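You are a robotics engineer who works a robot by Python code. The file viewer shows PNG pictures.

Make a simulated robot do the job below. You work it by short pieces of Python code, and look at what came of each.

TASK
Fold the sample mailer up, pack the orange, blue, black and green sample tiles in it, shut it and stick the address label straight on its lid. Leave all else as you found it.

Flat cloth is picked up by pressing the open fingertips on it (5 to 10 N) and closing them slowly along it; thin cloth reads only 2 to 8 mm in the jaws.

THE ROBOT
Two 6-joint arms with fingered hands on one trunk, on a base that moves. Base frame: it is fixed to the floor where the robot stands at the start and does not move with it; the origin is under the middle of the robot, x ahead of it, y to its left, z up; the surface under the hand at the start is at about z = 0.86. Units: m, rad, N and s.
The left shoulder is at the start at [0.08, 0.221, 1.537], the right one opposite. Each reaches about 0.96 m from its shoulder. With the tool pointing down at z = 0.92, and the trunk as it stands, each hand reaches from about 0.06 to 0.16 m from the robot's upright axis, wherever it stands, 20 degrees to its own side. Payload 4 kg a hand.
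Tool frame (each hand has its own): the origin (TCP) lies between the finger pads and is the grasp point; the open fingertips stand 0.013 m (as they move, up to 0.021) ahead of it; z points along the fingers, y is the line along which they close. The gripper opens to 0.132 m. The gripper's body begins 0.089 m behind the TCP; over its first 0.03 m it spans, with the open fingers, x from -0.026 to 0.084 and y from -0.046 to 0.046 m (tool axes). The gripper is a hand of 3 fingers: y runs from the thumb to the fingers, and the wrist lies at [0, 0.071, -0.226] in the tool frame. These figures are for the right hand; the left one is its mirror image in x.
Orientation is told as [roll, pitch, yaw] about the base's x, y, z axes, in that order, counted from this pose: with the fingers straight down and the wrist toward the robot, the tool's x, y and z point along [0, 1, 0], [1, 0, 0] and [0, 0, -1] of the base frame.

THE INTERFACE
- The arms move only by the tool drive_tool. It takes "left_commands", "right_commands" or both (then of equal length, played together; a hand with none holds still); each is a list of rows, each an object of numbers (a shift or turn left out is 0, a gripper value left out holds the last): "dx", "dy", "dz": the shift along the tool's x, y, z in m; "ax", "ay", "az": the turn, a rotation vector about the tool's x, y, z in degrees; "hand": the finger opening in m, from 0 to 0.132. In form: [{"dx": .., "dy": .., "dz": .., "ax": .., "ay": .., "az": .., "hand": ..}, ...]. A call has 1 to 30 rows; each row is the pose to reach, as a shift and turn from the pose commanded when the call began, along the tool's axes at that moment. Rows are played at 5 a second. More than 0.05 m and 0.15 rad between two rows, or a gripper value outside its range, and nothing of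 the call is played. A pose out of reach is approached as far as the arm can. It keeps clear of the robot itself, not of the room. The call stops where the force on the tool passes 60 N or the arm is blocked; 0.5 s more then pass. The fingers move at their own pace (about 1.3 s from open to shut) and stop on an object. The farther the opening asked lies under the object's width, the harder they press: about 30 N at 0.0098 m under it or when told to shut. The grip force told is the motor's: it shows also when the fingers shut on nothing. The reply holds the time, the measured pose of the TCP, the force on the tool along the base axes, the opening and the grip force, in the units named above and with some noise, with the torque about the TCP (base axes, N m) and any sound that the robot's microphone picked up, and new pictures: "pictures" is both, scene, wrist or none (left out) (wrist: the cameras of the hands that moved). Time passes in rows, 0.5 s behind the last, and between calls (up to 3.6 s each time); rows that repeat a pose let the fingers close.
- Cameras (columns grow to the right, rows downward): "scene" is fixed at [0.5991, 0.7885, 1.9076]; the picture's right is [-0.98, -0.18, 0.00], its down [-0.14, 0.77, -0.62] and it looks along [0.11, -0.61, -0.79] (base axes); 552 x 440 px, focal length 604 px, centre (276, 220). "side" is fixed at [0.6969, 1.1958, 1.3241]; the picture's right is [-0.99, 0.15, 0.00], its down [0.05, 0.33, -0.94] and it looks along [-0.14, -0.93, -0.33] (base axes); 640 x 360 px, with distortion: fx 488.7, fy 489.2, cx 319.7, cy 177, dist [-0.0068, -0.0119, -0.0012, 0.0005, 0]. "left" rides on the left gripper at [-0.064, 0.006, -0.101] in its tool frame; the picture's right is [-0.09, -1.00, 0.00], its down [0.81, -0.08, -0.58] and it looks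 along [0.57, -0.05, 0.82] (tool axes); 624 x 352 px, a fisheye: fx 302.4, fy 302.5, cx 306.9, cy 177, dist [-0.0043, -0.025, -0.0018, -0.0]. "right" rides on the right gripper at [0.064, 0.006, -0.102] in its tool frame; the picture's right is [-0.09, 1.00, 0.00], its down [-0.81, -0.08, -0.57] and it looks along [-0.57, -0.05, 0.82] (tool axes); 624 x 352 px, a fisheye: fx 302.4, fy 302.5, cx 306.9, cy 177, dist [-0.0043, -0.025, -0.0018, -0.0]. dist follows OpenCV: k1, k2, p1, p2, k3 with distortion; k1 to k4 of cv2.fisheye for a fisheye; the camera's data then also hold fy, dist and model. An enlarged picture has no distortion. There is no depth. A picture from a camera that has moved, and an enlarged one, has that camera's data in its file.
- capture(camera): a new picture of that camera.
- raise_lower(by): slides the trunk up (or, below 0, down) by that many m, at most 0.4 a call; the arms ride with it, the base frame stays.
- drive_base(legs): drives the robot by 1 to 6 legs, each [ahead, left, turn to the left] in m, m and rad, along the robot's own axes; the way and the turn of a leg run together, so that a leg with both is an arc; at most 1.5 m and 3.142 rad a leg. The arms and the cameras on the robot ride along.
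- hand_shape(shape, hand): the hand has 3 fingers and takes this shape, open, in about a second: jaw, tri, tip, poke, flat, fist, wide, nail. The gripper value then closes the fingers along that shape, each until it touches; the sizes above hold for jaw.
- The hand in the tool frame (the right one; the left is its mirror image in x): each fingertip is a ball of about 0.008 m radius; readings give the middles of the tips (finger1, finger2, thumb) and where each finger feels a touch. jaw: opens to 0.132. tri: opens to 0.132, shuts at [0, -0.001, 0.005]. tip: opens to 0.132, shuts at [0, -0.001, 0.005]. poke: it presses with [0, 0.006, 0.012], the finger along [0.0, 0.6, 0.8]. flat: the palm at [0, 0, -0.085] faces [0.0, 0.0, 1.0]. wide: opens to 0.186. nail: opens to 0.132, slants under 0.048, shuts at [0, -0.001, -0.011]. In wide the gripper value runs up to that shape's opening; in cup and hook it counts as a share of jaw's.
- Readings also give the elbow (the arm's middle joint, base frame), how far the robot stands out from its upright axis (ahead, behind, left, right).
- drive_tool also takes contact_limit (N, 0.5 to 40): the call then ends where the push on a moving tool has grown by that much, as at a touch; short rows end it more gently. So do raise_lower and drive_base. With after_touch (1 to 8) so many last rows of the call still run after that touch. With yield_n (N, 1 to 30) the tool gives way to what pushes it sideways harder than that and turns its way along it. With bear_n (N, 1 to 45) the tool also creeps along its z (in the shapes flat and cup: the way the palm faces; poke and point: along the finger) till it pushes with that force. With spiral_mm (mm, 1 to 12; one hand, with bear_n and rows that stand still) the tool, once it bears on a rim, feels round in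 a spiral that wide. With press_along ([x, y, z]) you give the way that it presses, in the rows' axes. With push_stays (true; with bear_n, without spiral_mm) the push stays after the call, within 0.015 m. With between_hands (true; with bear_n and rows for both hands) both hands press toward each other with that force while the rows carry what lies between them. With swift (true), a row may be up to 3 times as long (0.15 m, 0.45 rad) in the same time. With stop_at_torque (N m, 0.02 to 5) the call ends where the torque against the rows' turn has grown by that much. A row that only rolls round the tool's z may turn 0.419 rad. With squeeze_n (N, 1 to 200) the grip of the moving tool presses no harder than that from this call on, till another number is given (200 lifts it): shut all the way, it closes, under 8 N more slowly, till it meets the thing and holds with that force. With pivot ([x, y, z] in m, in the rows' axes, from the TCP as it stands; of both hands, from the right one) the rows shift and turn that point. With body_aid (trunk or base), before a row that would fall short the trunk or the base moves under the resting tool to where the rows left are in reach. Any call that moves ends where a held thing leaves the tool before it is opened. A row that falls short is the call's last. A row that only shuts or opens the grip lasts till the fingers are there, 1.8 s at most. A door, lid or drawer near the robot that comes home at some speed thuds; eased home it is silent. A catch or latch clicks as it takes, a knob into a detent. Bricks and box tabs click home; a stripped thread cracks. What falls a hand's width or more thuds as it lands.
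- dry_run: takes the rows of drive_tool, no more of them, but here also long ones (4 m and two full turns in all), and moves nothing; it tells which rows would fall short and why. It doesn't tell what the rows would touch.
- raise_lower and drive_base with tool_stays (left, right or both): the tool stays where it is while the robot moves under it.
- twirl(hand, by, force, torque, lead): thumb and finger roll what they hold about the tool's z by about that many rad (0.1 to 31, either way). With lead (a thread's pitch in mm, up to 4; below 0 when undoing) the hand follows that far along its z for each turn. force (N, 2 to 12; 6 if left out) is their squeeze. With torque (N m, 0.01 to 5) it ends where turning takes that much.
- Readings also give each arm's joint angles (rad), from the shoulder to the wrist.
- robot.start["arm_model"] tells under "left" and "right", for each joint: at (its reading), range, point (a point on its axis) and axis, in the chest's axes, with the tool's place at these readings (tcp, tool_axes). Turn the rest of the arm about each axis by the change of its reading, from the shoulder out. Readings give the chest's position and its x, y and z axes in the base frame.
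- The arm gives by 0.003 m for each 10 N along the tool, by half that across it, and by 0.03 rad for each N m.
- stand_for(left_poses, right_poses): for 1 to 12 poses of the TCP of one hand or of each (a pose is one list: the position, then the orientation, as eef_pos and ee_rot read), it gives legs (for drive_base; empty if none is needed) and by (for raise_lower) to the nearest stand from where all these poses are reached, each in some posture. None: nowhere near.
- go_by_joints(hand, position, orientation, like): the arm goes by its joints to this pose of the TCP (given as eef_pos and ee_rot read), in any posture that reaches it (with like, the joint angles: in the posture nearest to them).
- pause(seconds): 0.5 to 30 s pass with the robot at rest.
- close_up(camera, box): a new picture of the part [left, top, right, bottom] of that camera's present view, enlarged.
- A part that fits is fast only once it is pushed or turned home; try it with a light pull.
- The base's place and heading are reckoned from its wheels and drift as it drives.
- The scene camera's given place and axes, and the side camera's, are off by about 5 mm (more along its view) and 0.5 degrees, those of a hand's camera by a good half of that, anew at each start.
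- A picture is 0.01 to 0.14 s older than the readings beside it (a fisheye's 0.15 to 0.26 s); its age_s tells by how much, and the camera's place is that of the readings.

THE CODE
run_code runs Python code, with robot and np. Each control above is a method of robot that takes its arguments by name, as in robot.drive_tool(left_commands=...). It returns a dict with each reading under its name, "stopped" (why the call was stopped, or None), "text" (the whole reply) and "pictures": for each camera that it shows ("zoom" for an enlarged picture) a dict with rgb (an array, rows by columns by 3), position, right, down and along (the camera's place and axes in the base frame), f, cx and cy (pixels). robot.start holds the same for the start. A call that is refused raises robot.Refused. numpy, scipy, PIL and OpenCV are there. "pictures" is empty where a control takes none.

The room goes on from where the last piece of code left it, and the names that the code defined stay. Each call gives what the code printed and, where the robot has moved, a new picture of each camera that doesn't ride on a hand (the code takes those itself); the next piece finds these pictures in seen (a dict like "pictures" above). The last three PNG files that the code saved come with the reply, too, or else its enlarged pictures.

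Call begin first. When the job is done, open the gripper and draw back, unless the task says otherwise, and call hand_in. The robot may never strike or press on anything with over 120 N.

Request:
begin()

```text
The code runs in /workdir/runs/start0.
time_s: 0.0
left_eef_pos: [0.3223, 0.7122, 1.0019]
left_ee_rot: [-0.002, 0.0, 0.0]
left_force: [-0.1, 0.3, -0.4]
left_torque: [-0.01, 0.0, -0.01]
left_finger_gap: 0.1316
left_grip_force: 0.0
left_shape: jaw
left_fingertips: [[-0.0122, 0.0741, 0.0053], [0.0117, 0.0742, 0.0053], [-0.0006, -0.0754, 0.0045]]
left_joint angles: [1.009, 0.576, 0.0, 1.07, -0.632, -1.981, -1.168]
left_elbow: [0.2055, 0.4211, 1.2452]
right_eef_pos: [0.6492, -0.276, 0.9865]
right_ee_rot: [-0.002, 0.002, 0.0]
right_force: [0.2, -0.1, -0.4]
right_torque: [0.03, -0.01, 0.0]
right_finger_gap: 0.1318
right_grip_force: 0.0
right_shape: jaw
right_fingertips: [[0.0127, 0.0738, 0.0045], [-0.0118, 0.0738, 0.0048], [0.0001, -0.0749, 0.0042]]
right_joint angles: [0.087, 0.897, 0.0, 0.429, -0.063, -2.019, -0.094]
right_elbow: [0.3958, -0.2469, 1.3319]
trunk travel left (down, up): [-0.79, 0.05]
robot x, y, heading: [0.0, 0.0, 0.003]
stands out: [0.778, 0.29, 0.765, 0.318]
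chest position: [0.0052, 0.0015, 1.5369]
chest axes: [[1.0, 0.0, -0.003], [0.0, 1.0, -0.0012], [0.003, 0.0012, 1.0]]
at 0 s; pictures: scene, side
```

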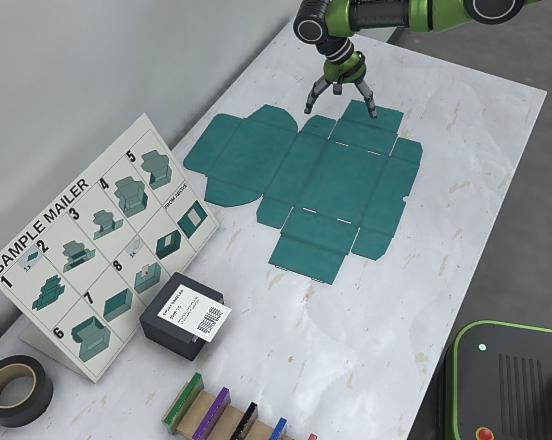

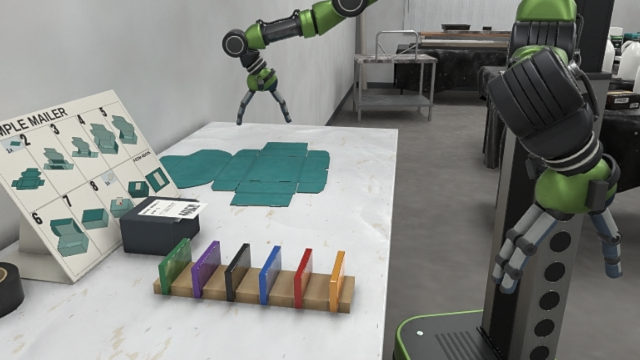

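```python
import os, json
from PIL import Image
print(os.getcwd())
print({k:(v if k not in ('pictures','text') else '') for k,v in robot.start.items()})
def save(p,name):
    Image.fromarray(p['rgb']).save(name)
r=robot.close_up(camera='scene', box=[0,100,230,390])
p=r['pictures']['zoom']; print({k:(v if k!='rgb' else v.shape) for k,v in p.items()})
save(p,'z1.png')
r=robot.close_up(camera='side', box=[0,80,200,290])
save(r['pictures']['zoom'],'z2.png')
r=robot.close_up(camera='scene', box=[170,80,440,300])
save(r['pictures']['zoom'],'z3.png')
```

```text
/workdir/runs/start0
{'stopped': None, 'text': '', 'time_s': 0.0, 'left_eef_pos': [0.3223, 0.7122, 1.0019], 'left_ee_rot': [-0.002, 0.0, 0.0], 'left_force': [-0.1, 0.3, -0.4], 'left_torque': [-0.01, 0.0, -0.01], 'left_finger_gap': 0.1316, 'left_grip_force': 0.0, 'left_shape': 'jaw', 'left_fingertips': [[-0.0122, 0.0741, 0.0053], [0.0117, 0.0742, 0.0053], [-0.0006, -0.0754, 0.0045]], 'left_joint angles': [1.009, 0.576, 0.0, 1.07, -0.632, -1.981, -1.168], 'left_elbow': [0.2055, 0.4211, 1.2452], 'right_eef_pos': [0.6492, -0.276, 0.9865], 'right_ee_rot': [-0.002, 0.002, 0.0], 'right_force': [0.2, -0.1, -0.4], 'right_torque': [0.03, -0.01, 0.0], 'right_finger_gap': 0.1318, 'right_grip_force': 0.0, 'right_shape': 'jaw', 'right_fingertips': [[0.0127, 0.0738, 0.0045], [-0.0118, 0.0738, 0.0048], [0.0001, -0.0749, 0.0042]], 'right_joint angles': [0.087, 0.897, 0.0, 0.429, -0.063, -2.019, -0.094], 'right_elbow': [0.3958, -0.2469, 1.3319], 'trunk travel left (down, up)': [-0.79, 0.05], 'robot x, y, heading': [0.0, 0.0, 0.003], 'stands out': [0.778, 0.29, 0.765, 0.318], 'chest position': [0.0052, 0.0015, 1.5369], 'chest axes': [[1.0, 0.0, -0.003], [0.0, 1.0, -0.0012], [0.003, 0.0012, 1.0]], 'pictures': '', 'arm_model': {'left': {'at':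 [1.00863, 0.57613, 0.0, 1.06989, -0.63251, -1.98077, -1.16728], 'range': [[-1.8675, 1.8675], [-1.15192, 2.16421], [0.0, 0.0], [0.03491, 2.56563], [-2.86234, 2.86234], [-2.00713, 2.00713], [-3.00197, 3.00197]], 'point': [[0.0751, 0.2189, 0.1042], [0.0754, 0.2191, 0.0006], [0.1083, 0.271, -0.0936], [0.2021, 0.4192, -0.2925], [0.2619, 0.514, -0.3219], [0.3855, 0.7102, -0.3038], [0.3408, 0.7102, -0.3577]], 'axis': [[-0.003, -0.0012, 1.0], [0.8461, -0.533, 0.0019], [0.0, 0.0, 0.0], [0.8461, -0.533, 0.0019], [-0.5313, -0.8436, -0.0777], [0.7079, -0.3916, -0.5878], [0.6387, -0.0006, 0.7695]], 'slides': [False, False, False, False, False, False, False], 'tcp': [0.316, 0.7104, -0.5298], 'tool_axes': [[-0.0004, 1.0, 0.0011], [1.0, 0.0004, 0.0053], [0.0053, 0.0011, -1.0]]}, 'right': {'at': [0.08727, 0.89675, 0.0, 0.42918, -0.06213, -2.01987, -0.09407], 'range': [[-1.8675, 1.8675], [-1.15192, 2.16421], [0.0, 0.0], [0.03491, 2.56563], [-2.86234, 2.86234], [-2.00713, 2.00713], [-3.00197, 3.00197]], 'point': [[0.0751, -0.2227, 0.1037], [0.0754, -0.2226, 0.0001], [0.1632, -0.2302, -0.0699], [0.3915, -0.25, -0.2034], [0.4883, -0.2584, -0.2664], [0.7132, -0.278, -0.3221], [0.6685, -0.2779, -0.376]], 'axis': [[0.003, 0.0012, -1.0], [-0.0872, -0.9962, -0.0014], [0.0, 0.0, 0.0], [-0.0872, -0.9962, -0.0014], [0.9672, -0.0843, -0.2396], [-0.0722, -0.9957, 0.0588], [-0.6393, 0.001, -0.769]], 'slides': [False, False, False, False, False, False, False], 'tcp': [0.6435, -0.2777, -0.5481], 'tool_axes': [[0.0, 1.0, 0.0012], [1.0, 0.0, 0.0046], [0.0046, 0.0012, -1.0]]}}}
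{'position': array([0.5991, 0.7885, 1.9076]), 'right': array([-0.9837, -0.1798,  0.    ]), 'down': array([-0.1412,  0.7725, -0.6191]), 'along': array([ 0.1113, -0.609 , -0.7853]), 'f': 917.1, 'cx': 418.8, 'cy': 182.1, 'age_s': 0.071, 'rgb': (440, 552, 3)}
at 0 s; pictures: z1.png, z2.png, z3.png
```

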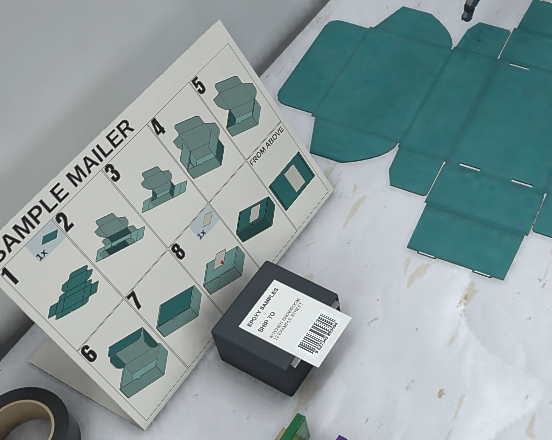

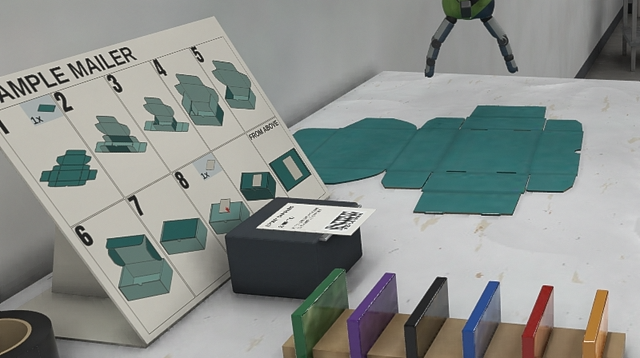

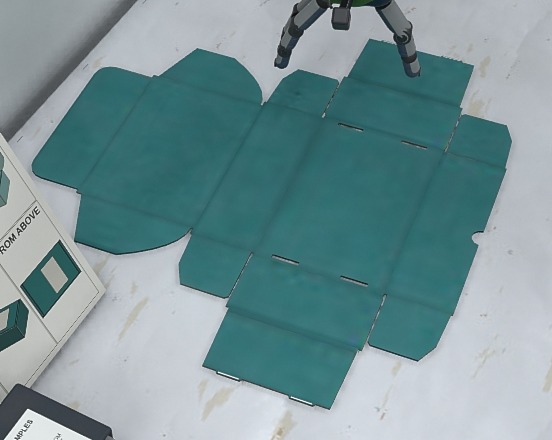

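```python
def zoom(cam, box, name):
    r=robot.close_up(camera=cam, box=box)
    p=r['pictures']['zoom']; save(p,name); return p
p=zoom('scene',[20,225,110,315],'z1.png')
p=zoom('scene',[85,140,185,240],'z2.png')
p=zoom('scene',[70,275,160,365],'z3.png')
```

```text
at 0 s; pictures: z1.png, z2.png, z3.png
```

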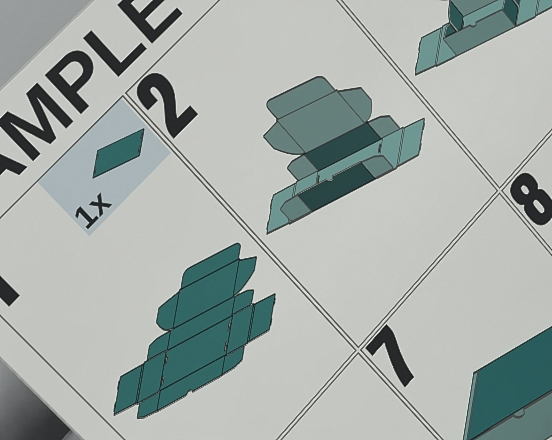

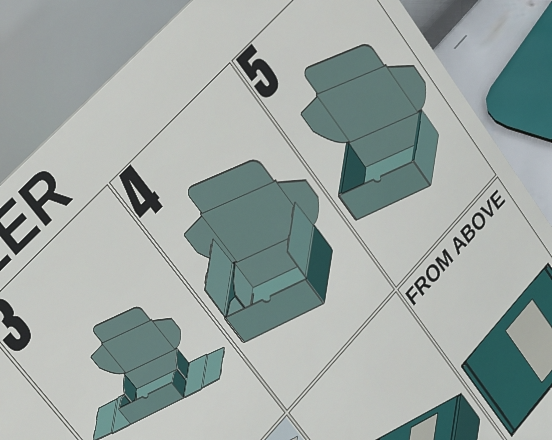

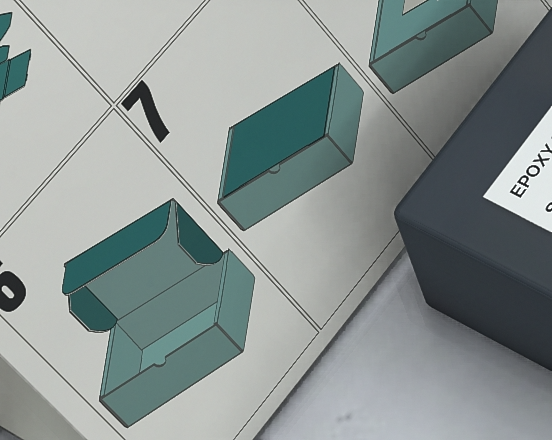

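```python
p=zoom('scene',[120,190,220,300],'z1.png')
p=zoom('scene',[135,265,240,365],'z2.png')
p=zoom('side',[0,110,170,270],'z3.png')
```

```text
at 0 s; pictures: z1.png, z2.png, z3.png
```

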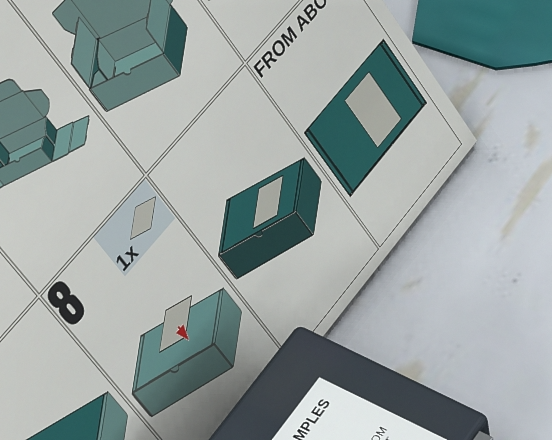

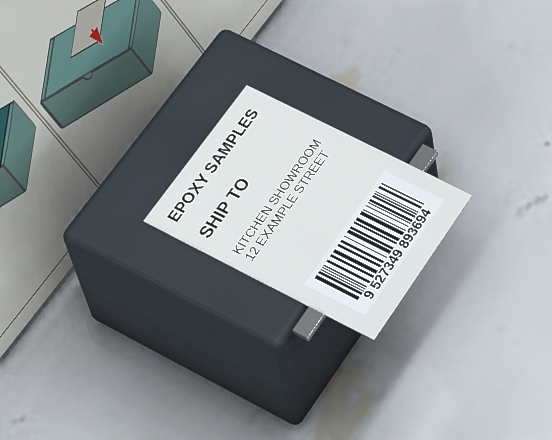

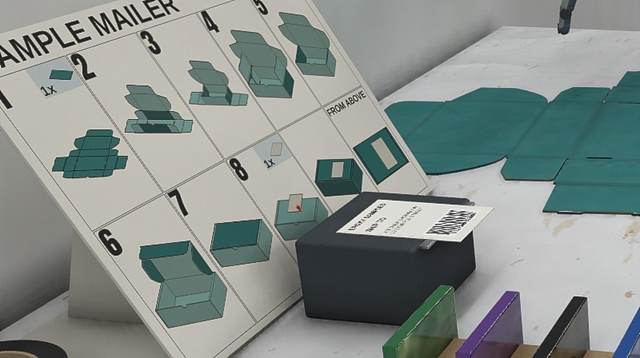

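```python
import time, cv2
from scipy.spatial.transform import Rotation as Rot
r=robot.capture(camera='right'); pr=r['pictures']['right']; save(pr,'z1.png')
print({k:(v if k!='rgb' else v.shape) for k,v in pr.items()})
r=robot.capture(camera='left'); pl=r['pictures']['left']; save(pl,'z2.png')
print({k:(v if k!='rgb' else v.shape) for k,v in pl.items()})
print(r.keys())
print({k:(v if k!='rgb' else v.shape) for k,v in robot.start['pictures']['side'].items()})
```

```text
{'position': array([ 0.6558, -0.2126,  1.0889]), 'right': array([ 0.9955, -0.0943, -0.002 ]), 'down': array([-0.0759, -0.8137,  0.5762]), 'along': array([-0.056 , -0.5735, -0.8173]), 'f': 302.4, 'cx': 306.9, 'cy': 177.0, 'fy': 302.5, 'dist': array([-0.0043, -0.025 , -0.0018, -0.    ]), 'model': 'fisheye', 'age_s': 0.182, 'rgb': (352, 624, 3)}
{'position': array([0.3285, 0.6489, 1.1063]), 'right': array([-9.957e-01, -9.340e-02,  4.000e-04]), 'down': array([-0.0763,  0.8154,  0.5739]), 'along': array([-0.054 ,  0.5713, -0.8189]), 'f': 302.4, 'cx': 306.9, 'cy': 177.0, 'fy': 302.5, 'dist': array([-0.0043, -0.025 , -0.0018, -0.    ]), 'model': 'fisheye', 'age_s': 0.222, 'rgb': (352, 624, 3)}
dict_keys(['stopped', 'text', 'taken', 'pictures'])
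{'position': array([0.6969, 1.1958, 1.3241]), 'right': array([-0.9887,  0.1497,  0.    ]), 'down': array([ 0.0498,  0.3287, -0.9431]), 'along': array([-0.1411, -0.9325, -0.3325]), 'f': 488.7, 'cx': 319.7, 'cy': 177.0, 'fy': 489.2, 'dist': array([-0.0068, -0.0119, -0.0012,  0.0005,  0.    ]), 'model': 'radial', 'age_s': 0.109, 'rgb': (360, 640, 3)}
at 0 s; pictures: z1.png, z2.png
```

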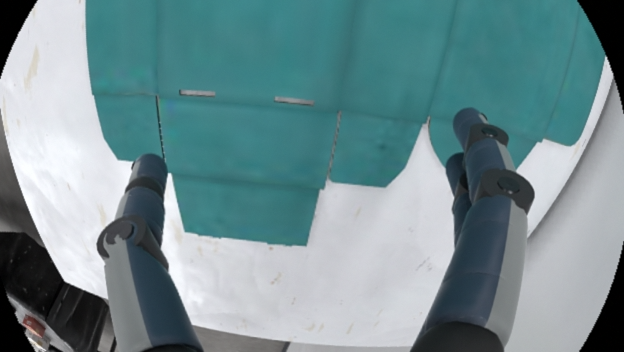

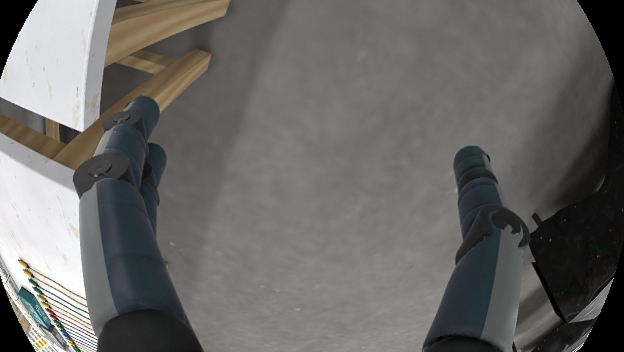

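```python
lib = r'''
import numpy as np, cv2
from PIL import Image, ImageDraw
from scipy.spatial.transform import Rotation as Rot
def save(p,name):
    a = p['rgb'] if isinstance(p,dict) else p
    Image.fromarray(np.ascontiguousarray(a)).save(name)
def camR(p):
    R=np.stack([p['right'],p['down'],p['along']],1)
    u,s,vt=np.linalg.svd(R); return u@vt
def proj(p,X):
    X=np.asarray(X,float); sh=X.shape[:-1]; X=X.reshape(-1,3)
    c=(X-p['position'])@camR(p)
    f=p['f']; fy=p.get('fy',f); m=p.get('model')
    if m=='fisheye':
        r=np.hypot(c[:,0],c[:,1]); th=np.arctan2(r,c[:,2]); k=p['dist']
        td=th*(1+k[0]*th**2+k[1]*th**4+k[2]*th**6+k[3]*th**8)
        s=td/np.maximum(r,1e-9); x=c[:,0]*s; y=c[:,1]*s
        bad=th>1.35
        x[bad]=1e3
    else:
        z=np.maximum(c[:,2],1e-6); x=c[:,0]/z; y=c[:,1]/z
        if m=='radial':
            k1,k2,p1,p2,k3=p['dist']; r2=x*x+y*y; r2=np.minimum(r2,2); g=1+k1*r2+k2*r2*r2+k3*r2**3
            x,y=x*g+2*p1*x*y+p2*(r2+2*x*x), y*g+p1*(r2+2*y*y)+2*p2*x*y
    return np.stack([p['cx']+f*x,p['cy']+fy*y],1).reshape(sh+(2,))
def ray(p,uv):
    f=p['f']; fy=p.get('fy',f); m=p.get('model')
    x=(uv[0]-p['cx'])/f; y=(uv[1]-p['cy'])/fy
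    if m=='fisheye':
        td=np.hypot(x,y); th=td; k=p['dist']
        for i in range(30): th=td/(1+k[0]*th**2+k[1]*th**4+k[2]*th**6+k[3]*th**8)
        s=np.sin(th)/max(td,1e-9); d=np.array([x*s,y*s,np.cos(th)])
    elif m=='radial':
        k1,k2,p1,p2,k3=p['dist']; x0,y0=x,y
        for i in range(20):
            r2=x*x+y*y; g=1+k1*r2+k2*r2*r2+k3*r2**3
            x=(x0-2*p1*x*y-p2*(r2+2*x*x))/g; y=(y0-p1*(r2+2*y*y)-2*p2*x*y)/g
        d=np.array([x,y,1.])
    else: d=np.array([x,y,1.])
    d=camR(p)@d; return d/np.linalg.norm(d)
def onz(p,uv,z):
    d=ray(p,uv); t=(z-p['position'][2])/d[2]; return p['position']+t*d
def onplane(p,uv,P0,n):
    d=ray(p,uv); n=np.asarray(n,float); t=((np.asarray(P0)-p['position'])@n)/(d@n); return p['position']+t*d
def tri(obs):
    A=np.zeros((3,3)); b=np.zeros(3)
    for p,uv in obs:
        d=ray(p,uv); M=np.eye(3)-np.outer(d,d); A+=M; b+=M@p['position']
    X=np.linalg.solve(A,b)
    res=[float(np.linalg.norm(np.cross(X-p['position'],ray(p,uv)))) for p,uv in obs]
    return X,res
def ortho(ps,xr,yr,z,res=0.001,grid=0.05,name=None):
    # picture: up = +x, left = +y
    if isinstance(ps,dict): ps=[ps]
    xs=np.arange(xr[1],xr[0],-res); ys=np.arange(yr[1],yr[0],-res)
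    Xg,Yg=np.meshgrid(xs,ys,indexing='ij'); P=np.stack([Xg,Yg,np.full_like(Xg,z)],-1)
    out=np.zeros(Xg.shape+(3,),np.uint8)
    for p in ps:
        uv=proj(p,P).astype(np.float32); h,w=p['rgb'].shape[:2]
        im=cv2.remap(p['rgb'],uv[...,0],uv[...,1],cv2.INTER_CUBIC)
        ok=(uv[...,0]>=0)&(uv[...,0]<=w-1)&(uv[...,1]>=0)&(uv[...,1]<=h-1)
        out[ok]=im[ok]
    I=Image.fromarray(out)
    if grid:
        D=ImageDraw.Draw(I)
        for x in np.arange(np.ceil(xr[0]/grid)*grid,xr[1],grid):
            r=(xr[1]-x)/res; D.text((2,r-5),'%.2f'%x,fill=(255,0,0))
            for y in np.arange(np.ceil(yr[0]/grid)*grid,yr[1],grid):
                c=(yr[1]-y)/res; D.line([c-3,r,c+3,r],fill=(255,0,0)); D.line([c,r-3,c,r+3],fill=(255,0,0))
        for y in np.arange(np.ceil(yr[0]/grid)*grid,yr[1],grid):
            c=(yr[1]-y)/res; D.text((c-12,2),'%.2f'%y,fill=(255,0,0))
    if name: I.save(name)
    return np.array(I)
'''
open('lib.py','w').write(lib); exec(lib)
def zoom(cam, box, name=None):
    r=robot.close_up(camera=cam, box=[int(b) for b in box])
    p=r['pictures']['zoom']
    if name: save(p,name)
    return p
def cap(cam,name=None):
    p=robot.capture(camera=cam)['pictures'][cam]
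    if name: save(p,name)
    return p
sc0=cap('scene'); sd0=cap('side')
tiles0=[zoom('scene',[x,y,x+138,y+110]) for x in (170,290) for y in (85,185)]
ortho([sc0]+tiles0,(0.3,1.15),(-0.6,0.75),0.86,res=0.00125,grid=0.1,name='z1.png')
ortho([sc0]+tiles0,(0.42,0.95),(-0.4,0.2),0.86,res=0.0006,name='z2.png');
```

```text
at 0 s; pictures: z1.png, z2.png
```

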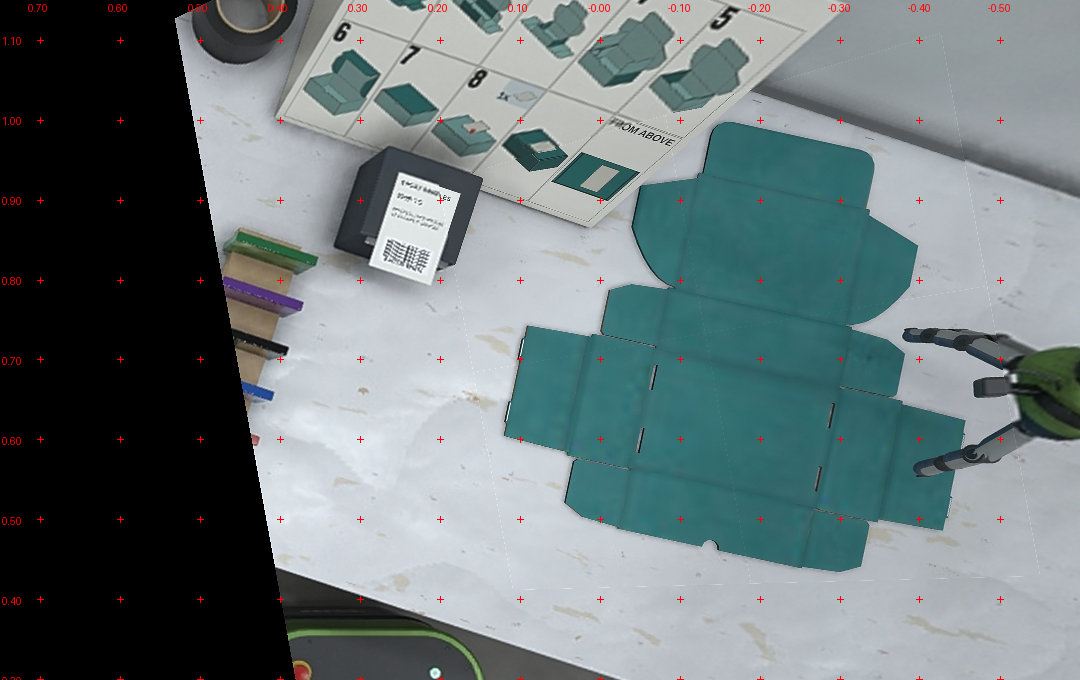

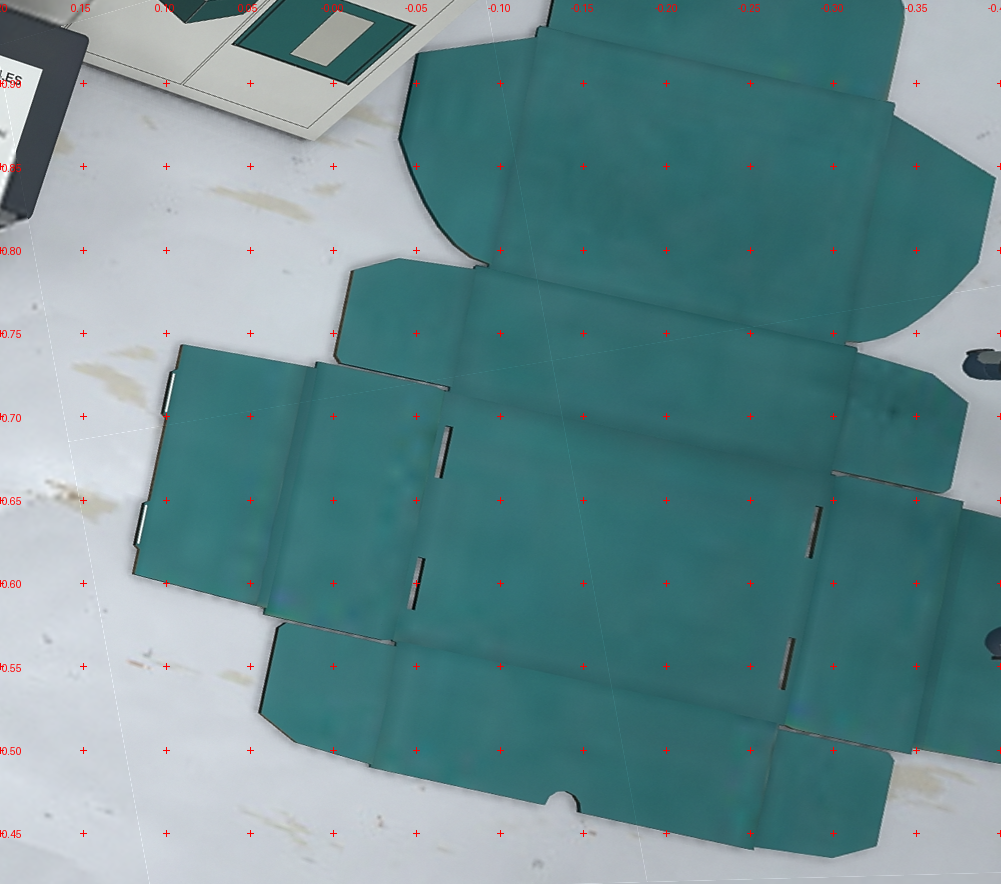

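```python
lib2 = r'''
R0=np.array([[0,1,0],[1,0,0],[0,0,-1.]]).T
def rpy2R(rpy): return Rot.from_euler('xyz',rpy).as_matrix()@R0
def R2rpy(R): return Rot.from_matrix(R@R0.T).as_euler('xyz')
AM=robot.start['arm_model']
def _prep(h):
    m=AM[h]; ax=np.array(m['axis'],float); n=np.linalg.norm(ax,axis=1); ax[n>0]/=n[n>0,None]
    T=np.array(m['tool_axes'],float).T; u,s,vt=np.linalg.svd(T)
    return dict(at=np.array(m['at']),rng=np.array(m['range']),pt=np.array(m['point']),ax=ax,tcp=np.array(m['tcp']),T=u@vt)
KM={h:_prep(h) for h in('left','right')}
def rod(a,t):
    K=np.array([[0,-a[2],a[1]],[a[2],0,-a[0]],[-a[1],a[0],0]]); return np.eye(3)+np.sin(t)*K+(1-np.cos(t))*K@K
def fk(h,q,full=False):
    m=KM[h]; R=np.eye(3); t=np.zeros(3); pts=[]; axs=[]
    for i in range(7):
        p=R@m['pt'][i]+t; a=R@m['ax'][i]; pts.append(p); axs.append(a)
        if i==2: continue
        Q=rod(a,q[i]-m['at'][i]); R=Q@R; t=Q@(t-p)+p
    P=R@m['tcp']+t; T=R@m['T']
    return (P,T,np.array(pts),np.array(axs)) if full else (P,T)
IDX=[0,1,3,4,5,6]
def ik(h,P,T,q0,iters=60,lim=True):
    q=np.array(q0,float); rng=KM[h]['rng']
    for it in range(iters):
        p,t,pts,axs=fk(h,q,True)
        e=np.r_[P-p,0.3*Rot.from_matrix(T@t.T).as_rotvec()]
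        if np.linalg.norm(e)<2e-5: break
        J=np.stack([np.r_[np.cross(axs[i],p-pts[i]),0.3*axs[i]] for i in IDX],1)
        dq=J.T@np.linalg.solve(J@J.T+1e-4*np.eye(6),e)
        dq*=min(1,0.4/np.abs(dq).max()); q[IDX]+=dq
        if lim: q=np.clip(q,rng[:,0],rng[:,1])
    return q,float(np.linalg.norm(e))
def margin(h,q):
    rng=KM[h]['rng']; return float(np.minimum(q-rng[:,0],rng[:,1]-q)[IDX].min())
def ik_all(h,P,T):
    sols=[]
    for q5 in (-1.5,0,1.5):
      for q6 in (-1.2,1.2):
        for q7 in (-2,0,2):
            q,e=ik(h,P,T,[0,0.8,0,1.0,q5,q6,q7],40)
            if e<1e-3 and not any(np.abs(q-s).max()<0.05 for s in sols): sols.append(q)
    return sols
'''
open('lib2.py','w').write(lib2); exec(lib2)
S=robot.start
for h in ('left','right'):
    print(fk(h,S[h+'_joint angles']), rpy2R(S[h+'_ee_rot']))
p=zoom('scene',[280,10,400,130],'z1.png')
p=zoom('side',[470,140,640,310],'z2.png')
p=zoom('side',[215,20,315,135],'z3.png')
```

```text
(array([ 0.31587258,  0.71028205, -0.52986108]), array([[-3.14510015e-04,  9.99984104e-01,  5.62957104e-03],
       [ 9.99999933e-01,  3.13450796e-04,  1.89033942e-04],
       [ 1.87266343e-04,  5.62963012e-03, -9.99984136e-01]])) [[ 0.        1.        0.      ]
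 [ 0.999998  0.       -0.002   ]
 [-0.002     0.       -0.999998]]
(array([ 0.64376896, -0.27778248, -0.54805805]), array([[-4.79380500e-04,  9.99984965e-01,  5.46260232e-03],
       [ 9.99999855e-01,  4.78040137e-04,  2.46673783e-04],
       [ 2.44058731e-04,  5.46271978e-03, -9.99985049e-01]])) [[-3.99999467e-06  9.99998000e-01 -1.99999467e-03]
 [ 9.99998000e-01  4.23516474e-22 -1.99999867e-03]
 [-1.99999467e-03 -1.99999867e-03 -9.99996000e-01]]
at 0 s; pictures: z1.png, z2.png, z3.png
```

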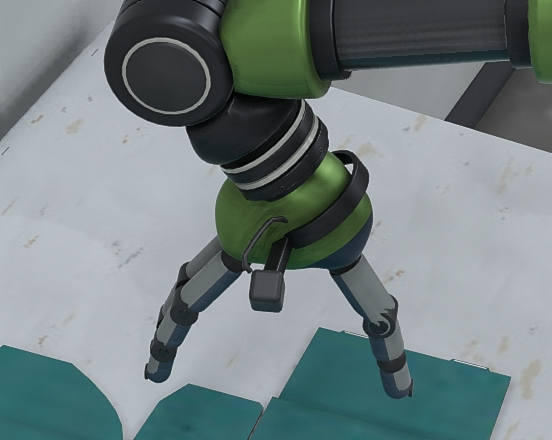

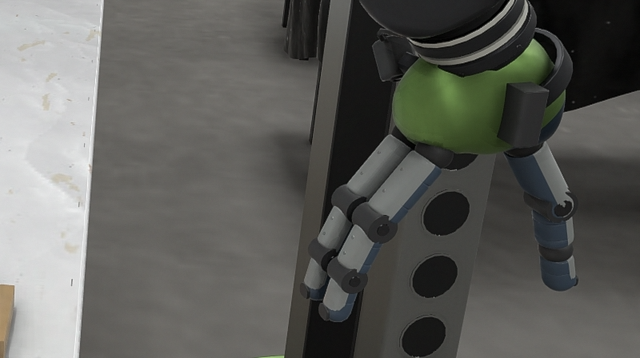

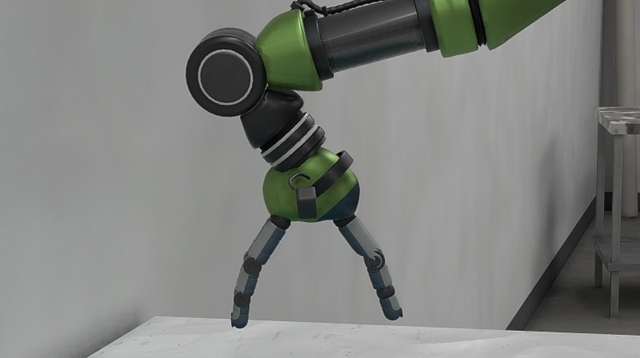

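```python
ims=[]
def grab(label):
    p=zoom('side',[470,170,640,310]); I=Image.fromarray(p['rgb']); ImageDraw.Draw(I).text((5,5),label,fill=(255,255,0)); ims.append(np.array(I))
for sh in ['poke','flat','wide','nail']:
    r=robot.hand_shape(shape=sh,hand='left'); print(sh,r['left_fingertips'],r['left_finger_gap']); grab(sh)
print(r['text'])
for g in [0.048,0.03,0.015,0.0]:
    r=robot.drive_tool(left_commands=[{'hand':g}]*3); print(g,r['left_fingertips'],r['left_finger_gap']); grab('nail %.3f'%g)
def mosaic(ims,nc,name):
    h=max(i.shape[0] for i in ims); w=max(i.shape[1] for i in ims); nr=(len(ims)+nc-1)//nc
    M=np.zeros((nr*h,nc*w,3),np.uint8)
    for k,i in enumerate(ims): M[(k//nc)*h:(k//nc)*h+i.shape[0],(k%nc)*w:(k%nc)*w+i.shape[1]]=i
    save(M,name)
mosaic(ims[:4],2,'z1.png'); mosaic(ims[4:],2,'z2.png')
```

```text
poke [[-0.0123, 0.013, -0.0215], [0.0121, 0.0124, -0.0214], [-0.0007, 0.026, -0.0116]] 0.0001
flat [[-0.0115, 0.014, 0.0151], [0.0117, 0.014, 0.0156], [-0.0001, 0.0205, 0.003]] 0.0001
wide [[-0.0121, 0.0998, -0.0112], [0.0121, 0.1, -0.0105], [-0.0001, -0.0949, -0.0076]] 0.1857
nail [[-0.0124, 0.0753, 0.0054], [0.0115, 0.0758, 0.0046], [-0.0002, -0.0765, 0.0035]] 0.1315
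time_s: 4.3
left_eef_pos: [0.3226, 0.7122, 1.0016]
left_ee_rot: [-0.002, 0.001, 0.0]
left_force: [0.7, 0.1, -0.6]
left_torque: [0.01, 0.03, -0.01]
left_finger_gap: 0.1315
left_grip_force: 0.0
left_shape: nail
left_fingertips: [[-0.0124, 0.0753, 0.0054], [0.0115, 0.0758, 0.0046], [-0.0002, -0.0765, 0.0035]]
left_joint angles: [1.009, 0.578, 0.0, 1.066, -0.632, -1.981, -1.166]
left_elbow: [0.2055, 0.4211, 1.2452]
right_eef_pos: [0.6488, -0.2757, 0.9862]
right_ee_rot: [-0.002, 0.004, 0.0]
right_force: [0.4, 0.8, 0.1]
right_torque: [-0.02, -0.02, 0.01]
right_finger_gap: 0.1318
right_grip_force: 0.2
right_shape: jaw
right_fingertips: [[0.0127, 0.0738, 0.0045], [-0.0118, 0.0738, 0.0048], [0.0001, -0.0749, 0.0042]]
right_joint angles: [0.087, 0.899, 0.0, 0.426, -0.063, -2.019, -0.093]
right_elbow: [0.3961, -0.2489, 1.3346]
trunk travel left (down, up): [-0.79, 0.05]
robot x, y, heading: [0.0, 0.0, 0.003]
stands out: [0.778, 0.29, 0.766, 0.317]
chest position: [0.0052, 0.0015, 1.5369]
chest axes: [[1.0, 0.0, -0.003], [0.0, 1.0, -0.0012], [0.003, 0.0012, 1.0]]
0.048 [[-0.0122, 0.0321, -0.0107], [0.0122, 0.0323, -0.011], [-0.0001, -0.0329, -0.0129]] 0.0478
0.03 [[-0.0118, 0.0229, -0.0107], [0.0117, 0.0225, -0.0108], [0.0003, -0.0239, -0.0122]] 0.0293
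0.015 [[-0.0124, 0.0165, -0.0095], [0.0118, 0.0167, -0.0101], [0.0003, -0.0165, -0.0122]] 0.0148
0.0 [[-0.0123, 0.0018, -0.0118], [0.0123, 0.0011, -0.0114], [0.0007, -0.0023, -0.0144]] 0.0
at 13 s; pictures: scene, side, z1.png, z2.png
```

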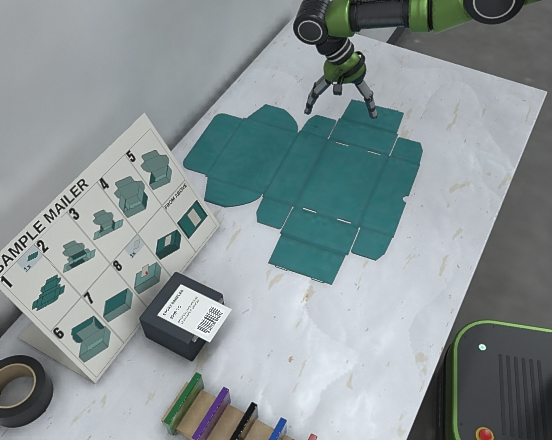

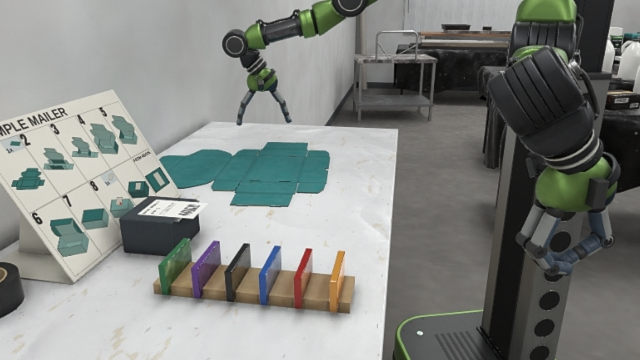

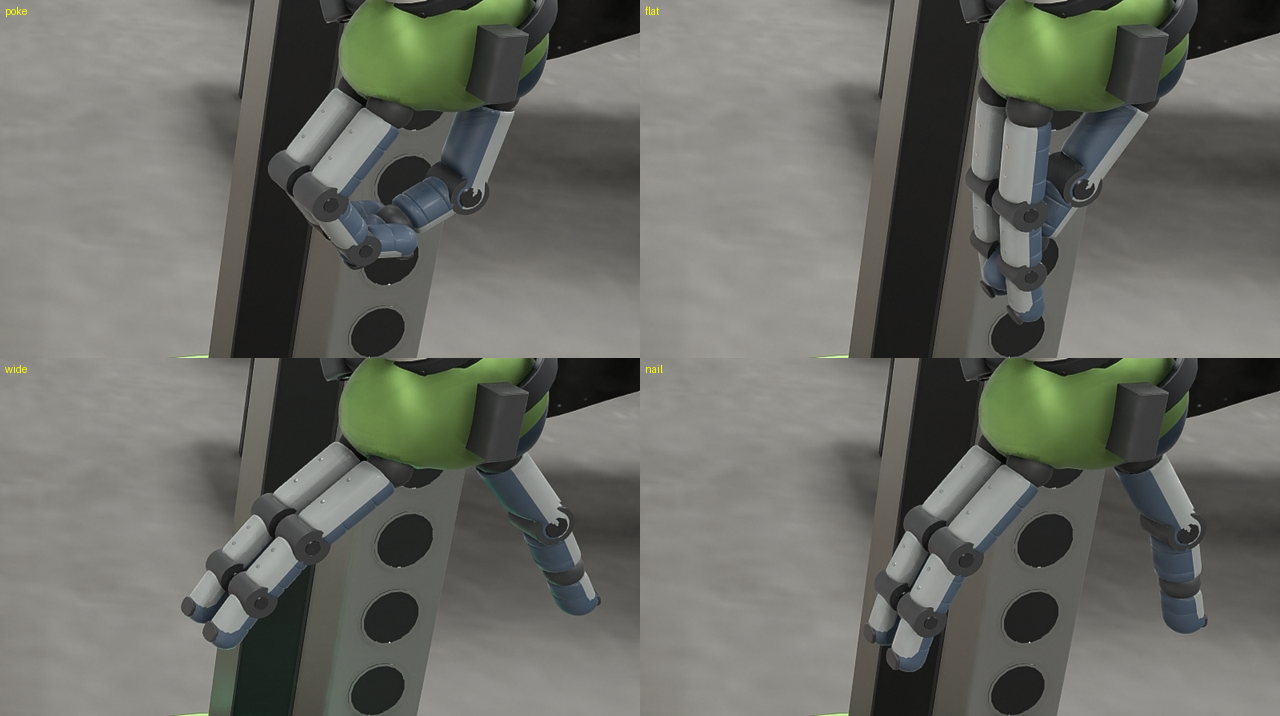

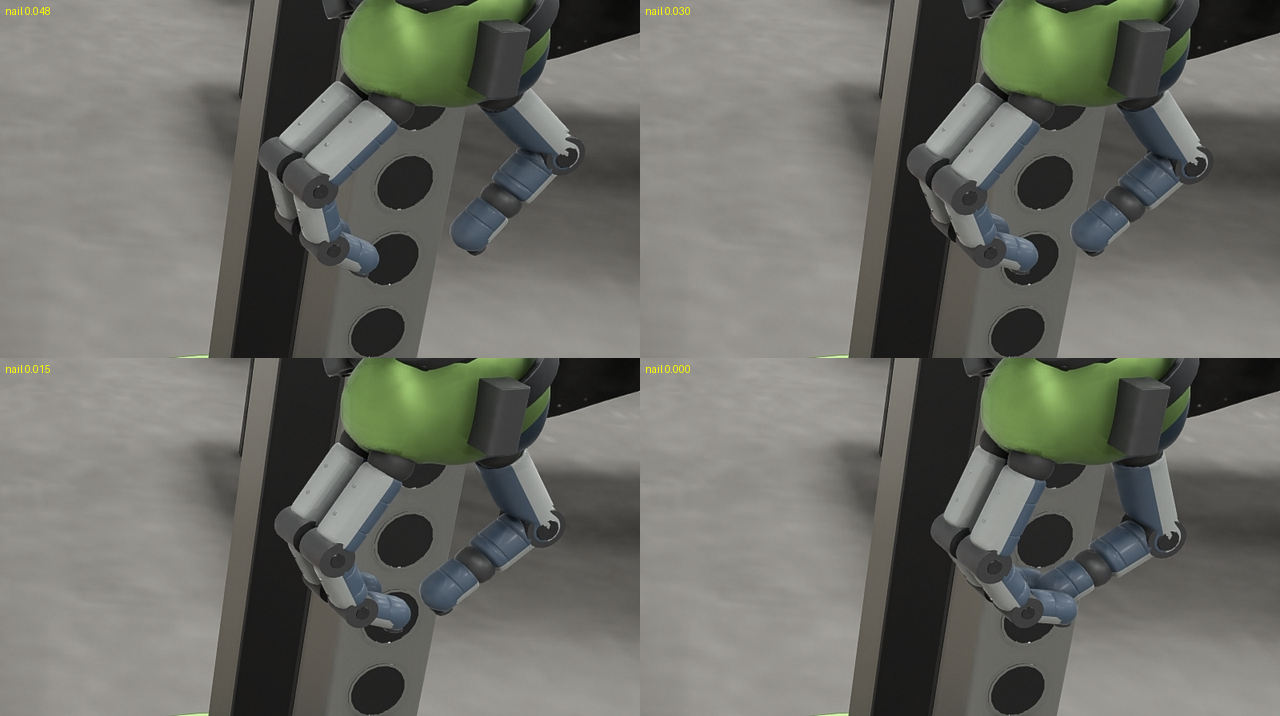

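```python
r=robot.drive_tool(left_commands=[{'hand':0.04}]*3); print(r['left_fingertips'])
p=zoom('side',[525,235,605,290],'z1.png')
ims=[]
r=robot.hand_shape(shape='jaw',hand='left')
for g in [0.1,0.06,0.03,0.0]:
    r=robot.drive_tool(left_commands=[{'hand':g}]*3); print(g,r['left_fingertips'],r['left_finger_gap'],r['left_grip_force']); grab('jaw %.3f'%g)
mosaic(ims,2,'z2.png')
p=zoom('side',[515,255,595,310],'z3.png')
```

```text
[[-0.0124, 0.0284, -0.0108], [0.0124, 0.028, -0.0111], [0.0001, -0.0291, -0.0122]]
0.1 [[-0.0128, 0.0584, 0.0055], [0.0116, 0.0583, 0.0048], [-0.0004, -0.0588, 0.004]] 0.0994 0.2
0.06 [[-0.0121, 0.0372, 0.0054], [0.0121, 0.0371, 0.0047], [0.0, -0.0387, 0.0042]] 0.0595 0.0
0.03 [[-0.0117, 0.0226, 0.004], [0.0122, 0.0231, 0.0044], [0.0005, -0.0228, 0.0043]] 0.0298 0.1
0.0 [[-0.0129, 0.0024, 0.0028], [0.0113, 0.0019, 0.0033], [0.0, 0.0025, 0.0008]] 0.0 30.0
at 23 s; pictures: scene, side, z1.png, z2.png, z3.png
```

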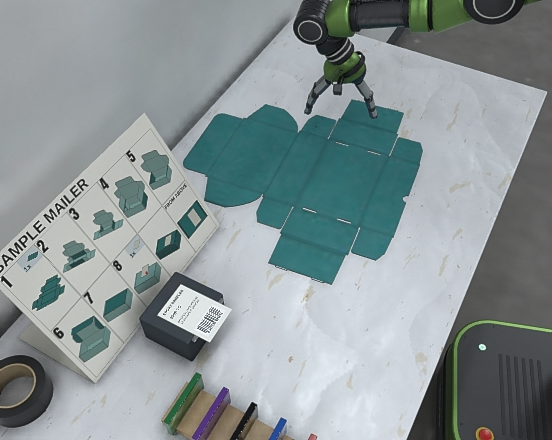

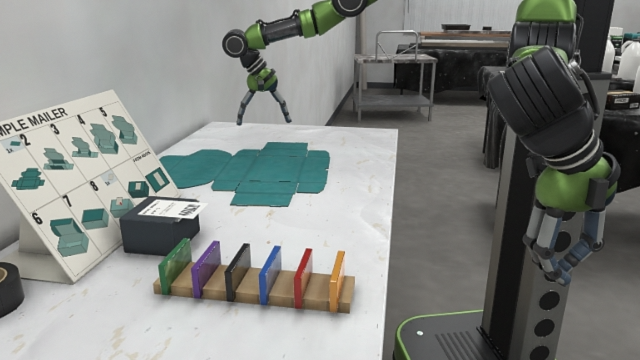

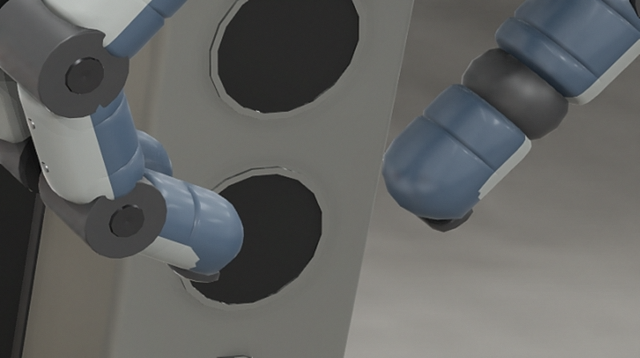

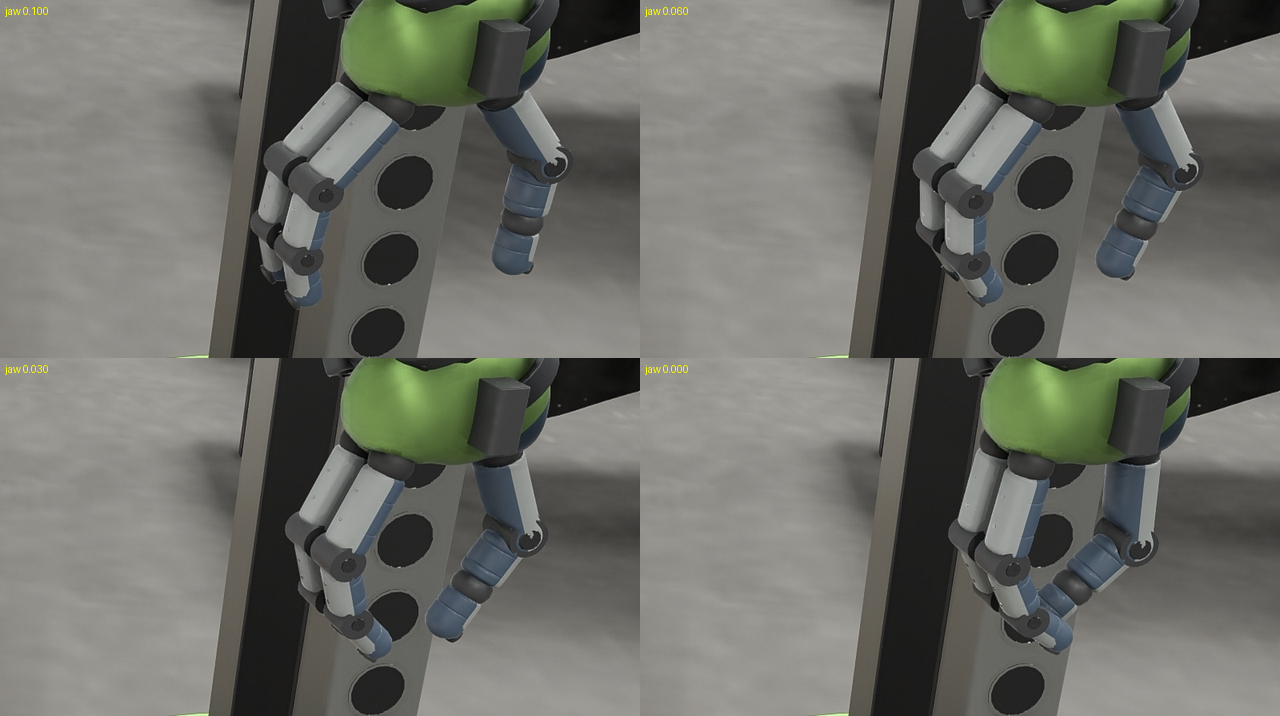

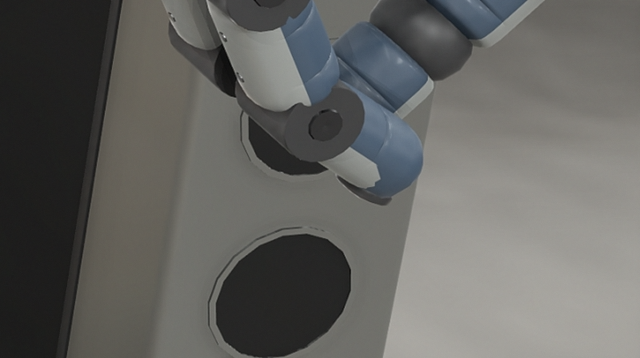

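```python
r=robot.drive_tool(left_commands=[{'hand':0.06}]*3)
a=zoom('side',[215,165,315,221]); b=zoom('side',[150,135,250,191]); c=zoom('side',[250,135,350,191]); d=zoom('side',[155,160,235,205])
mosaic([a['rgb'],b['rgb'],c['rgb'],d['rgb']],2,'z1.png')
a=zoom('scene',[260,225,350,297]); b=zoom('scene',[180,150,270,222]); c=zoom('scene',[335,190,425,262]); d=zoom('scene',[245,175,335,247])
mosaic([a['rgb'],b['rgb'],c['rgb'],d['rgb']],2,'z2.png')
a=zoom('right',[140,70,260,138]); b=zoom('right',[170,190,330,280]); c=zoom('right',[310,90,450,200]); d=zoom('right',[70,70,200,180])
mosaic([a['rgb'],b['rgb'],c['rgb'],d['rgb']],2,'z3.png')
```

```text
at 25 s; pictures: scene, side, z1.png, z2.png, z3.png
```

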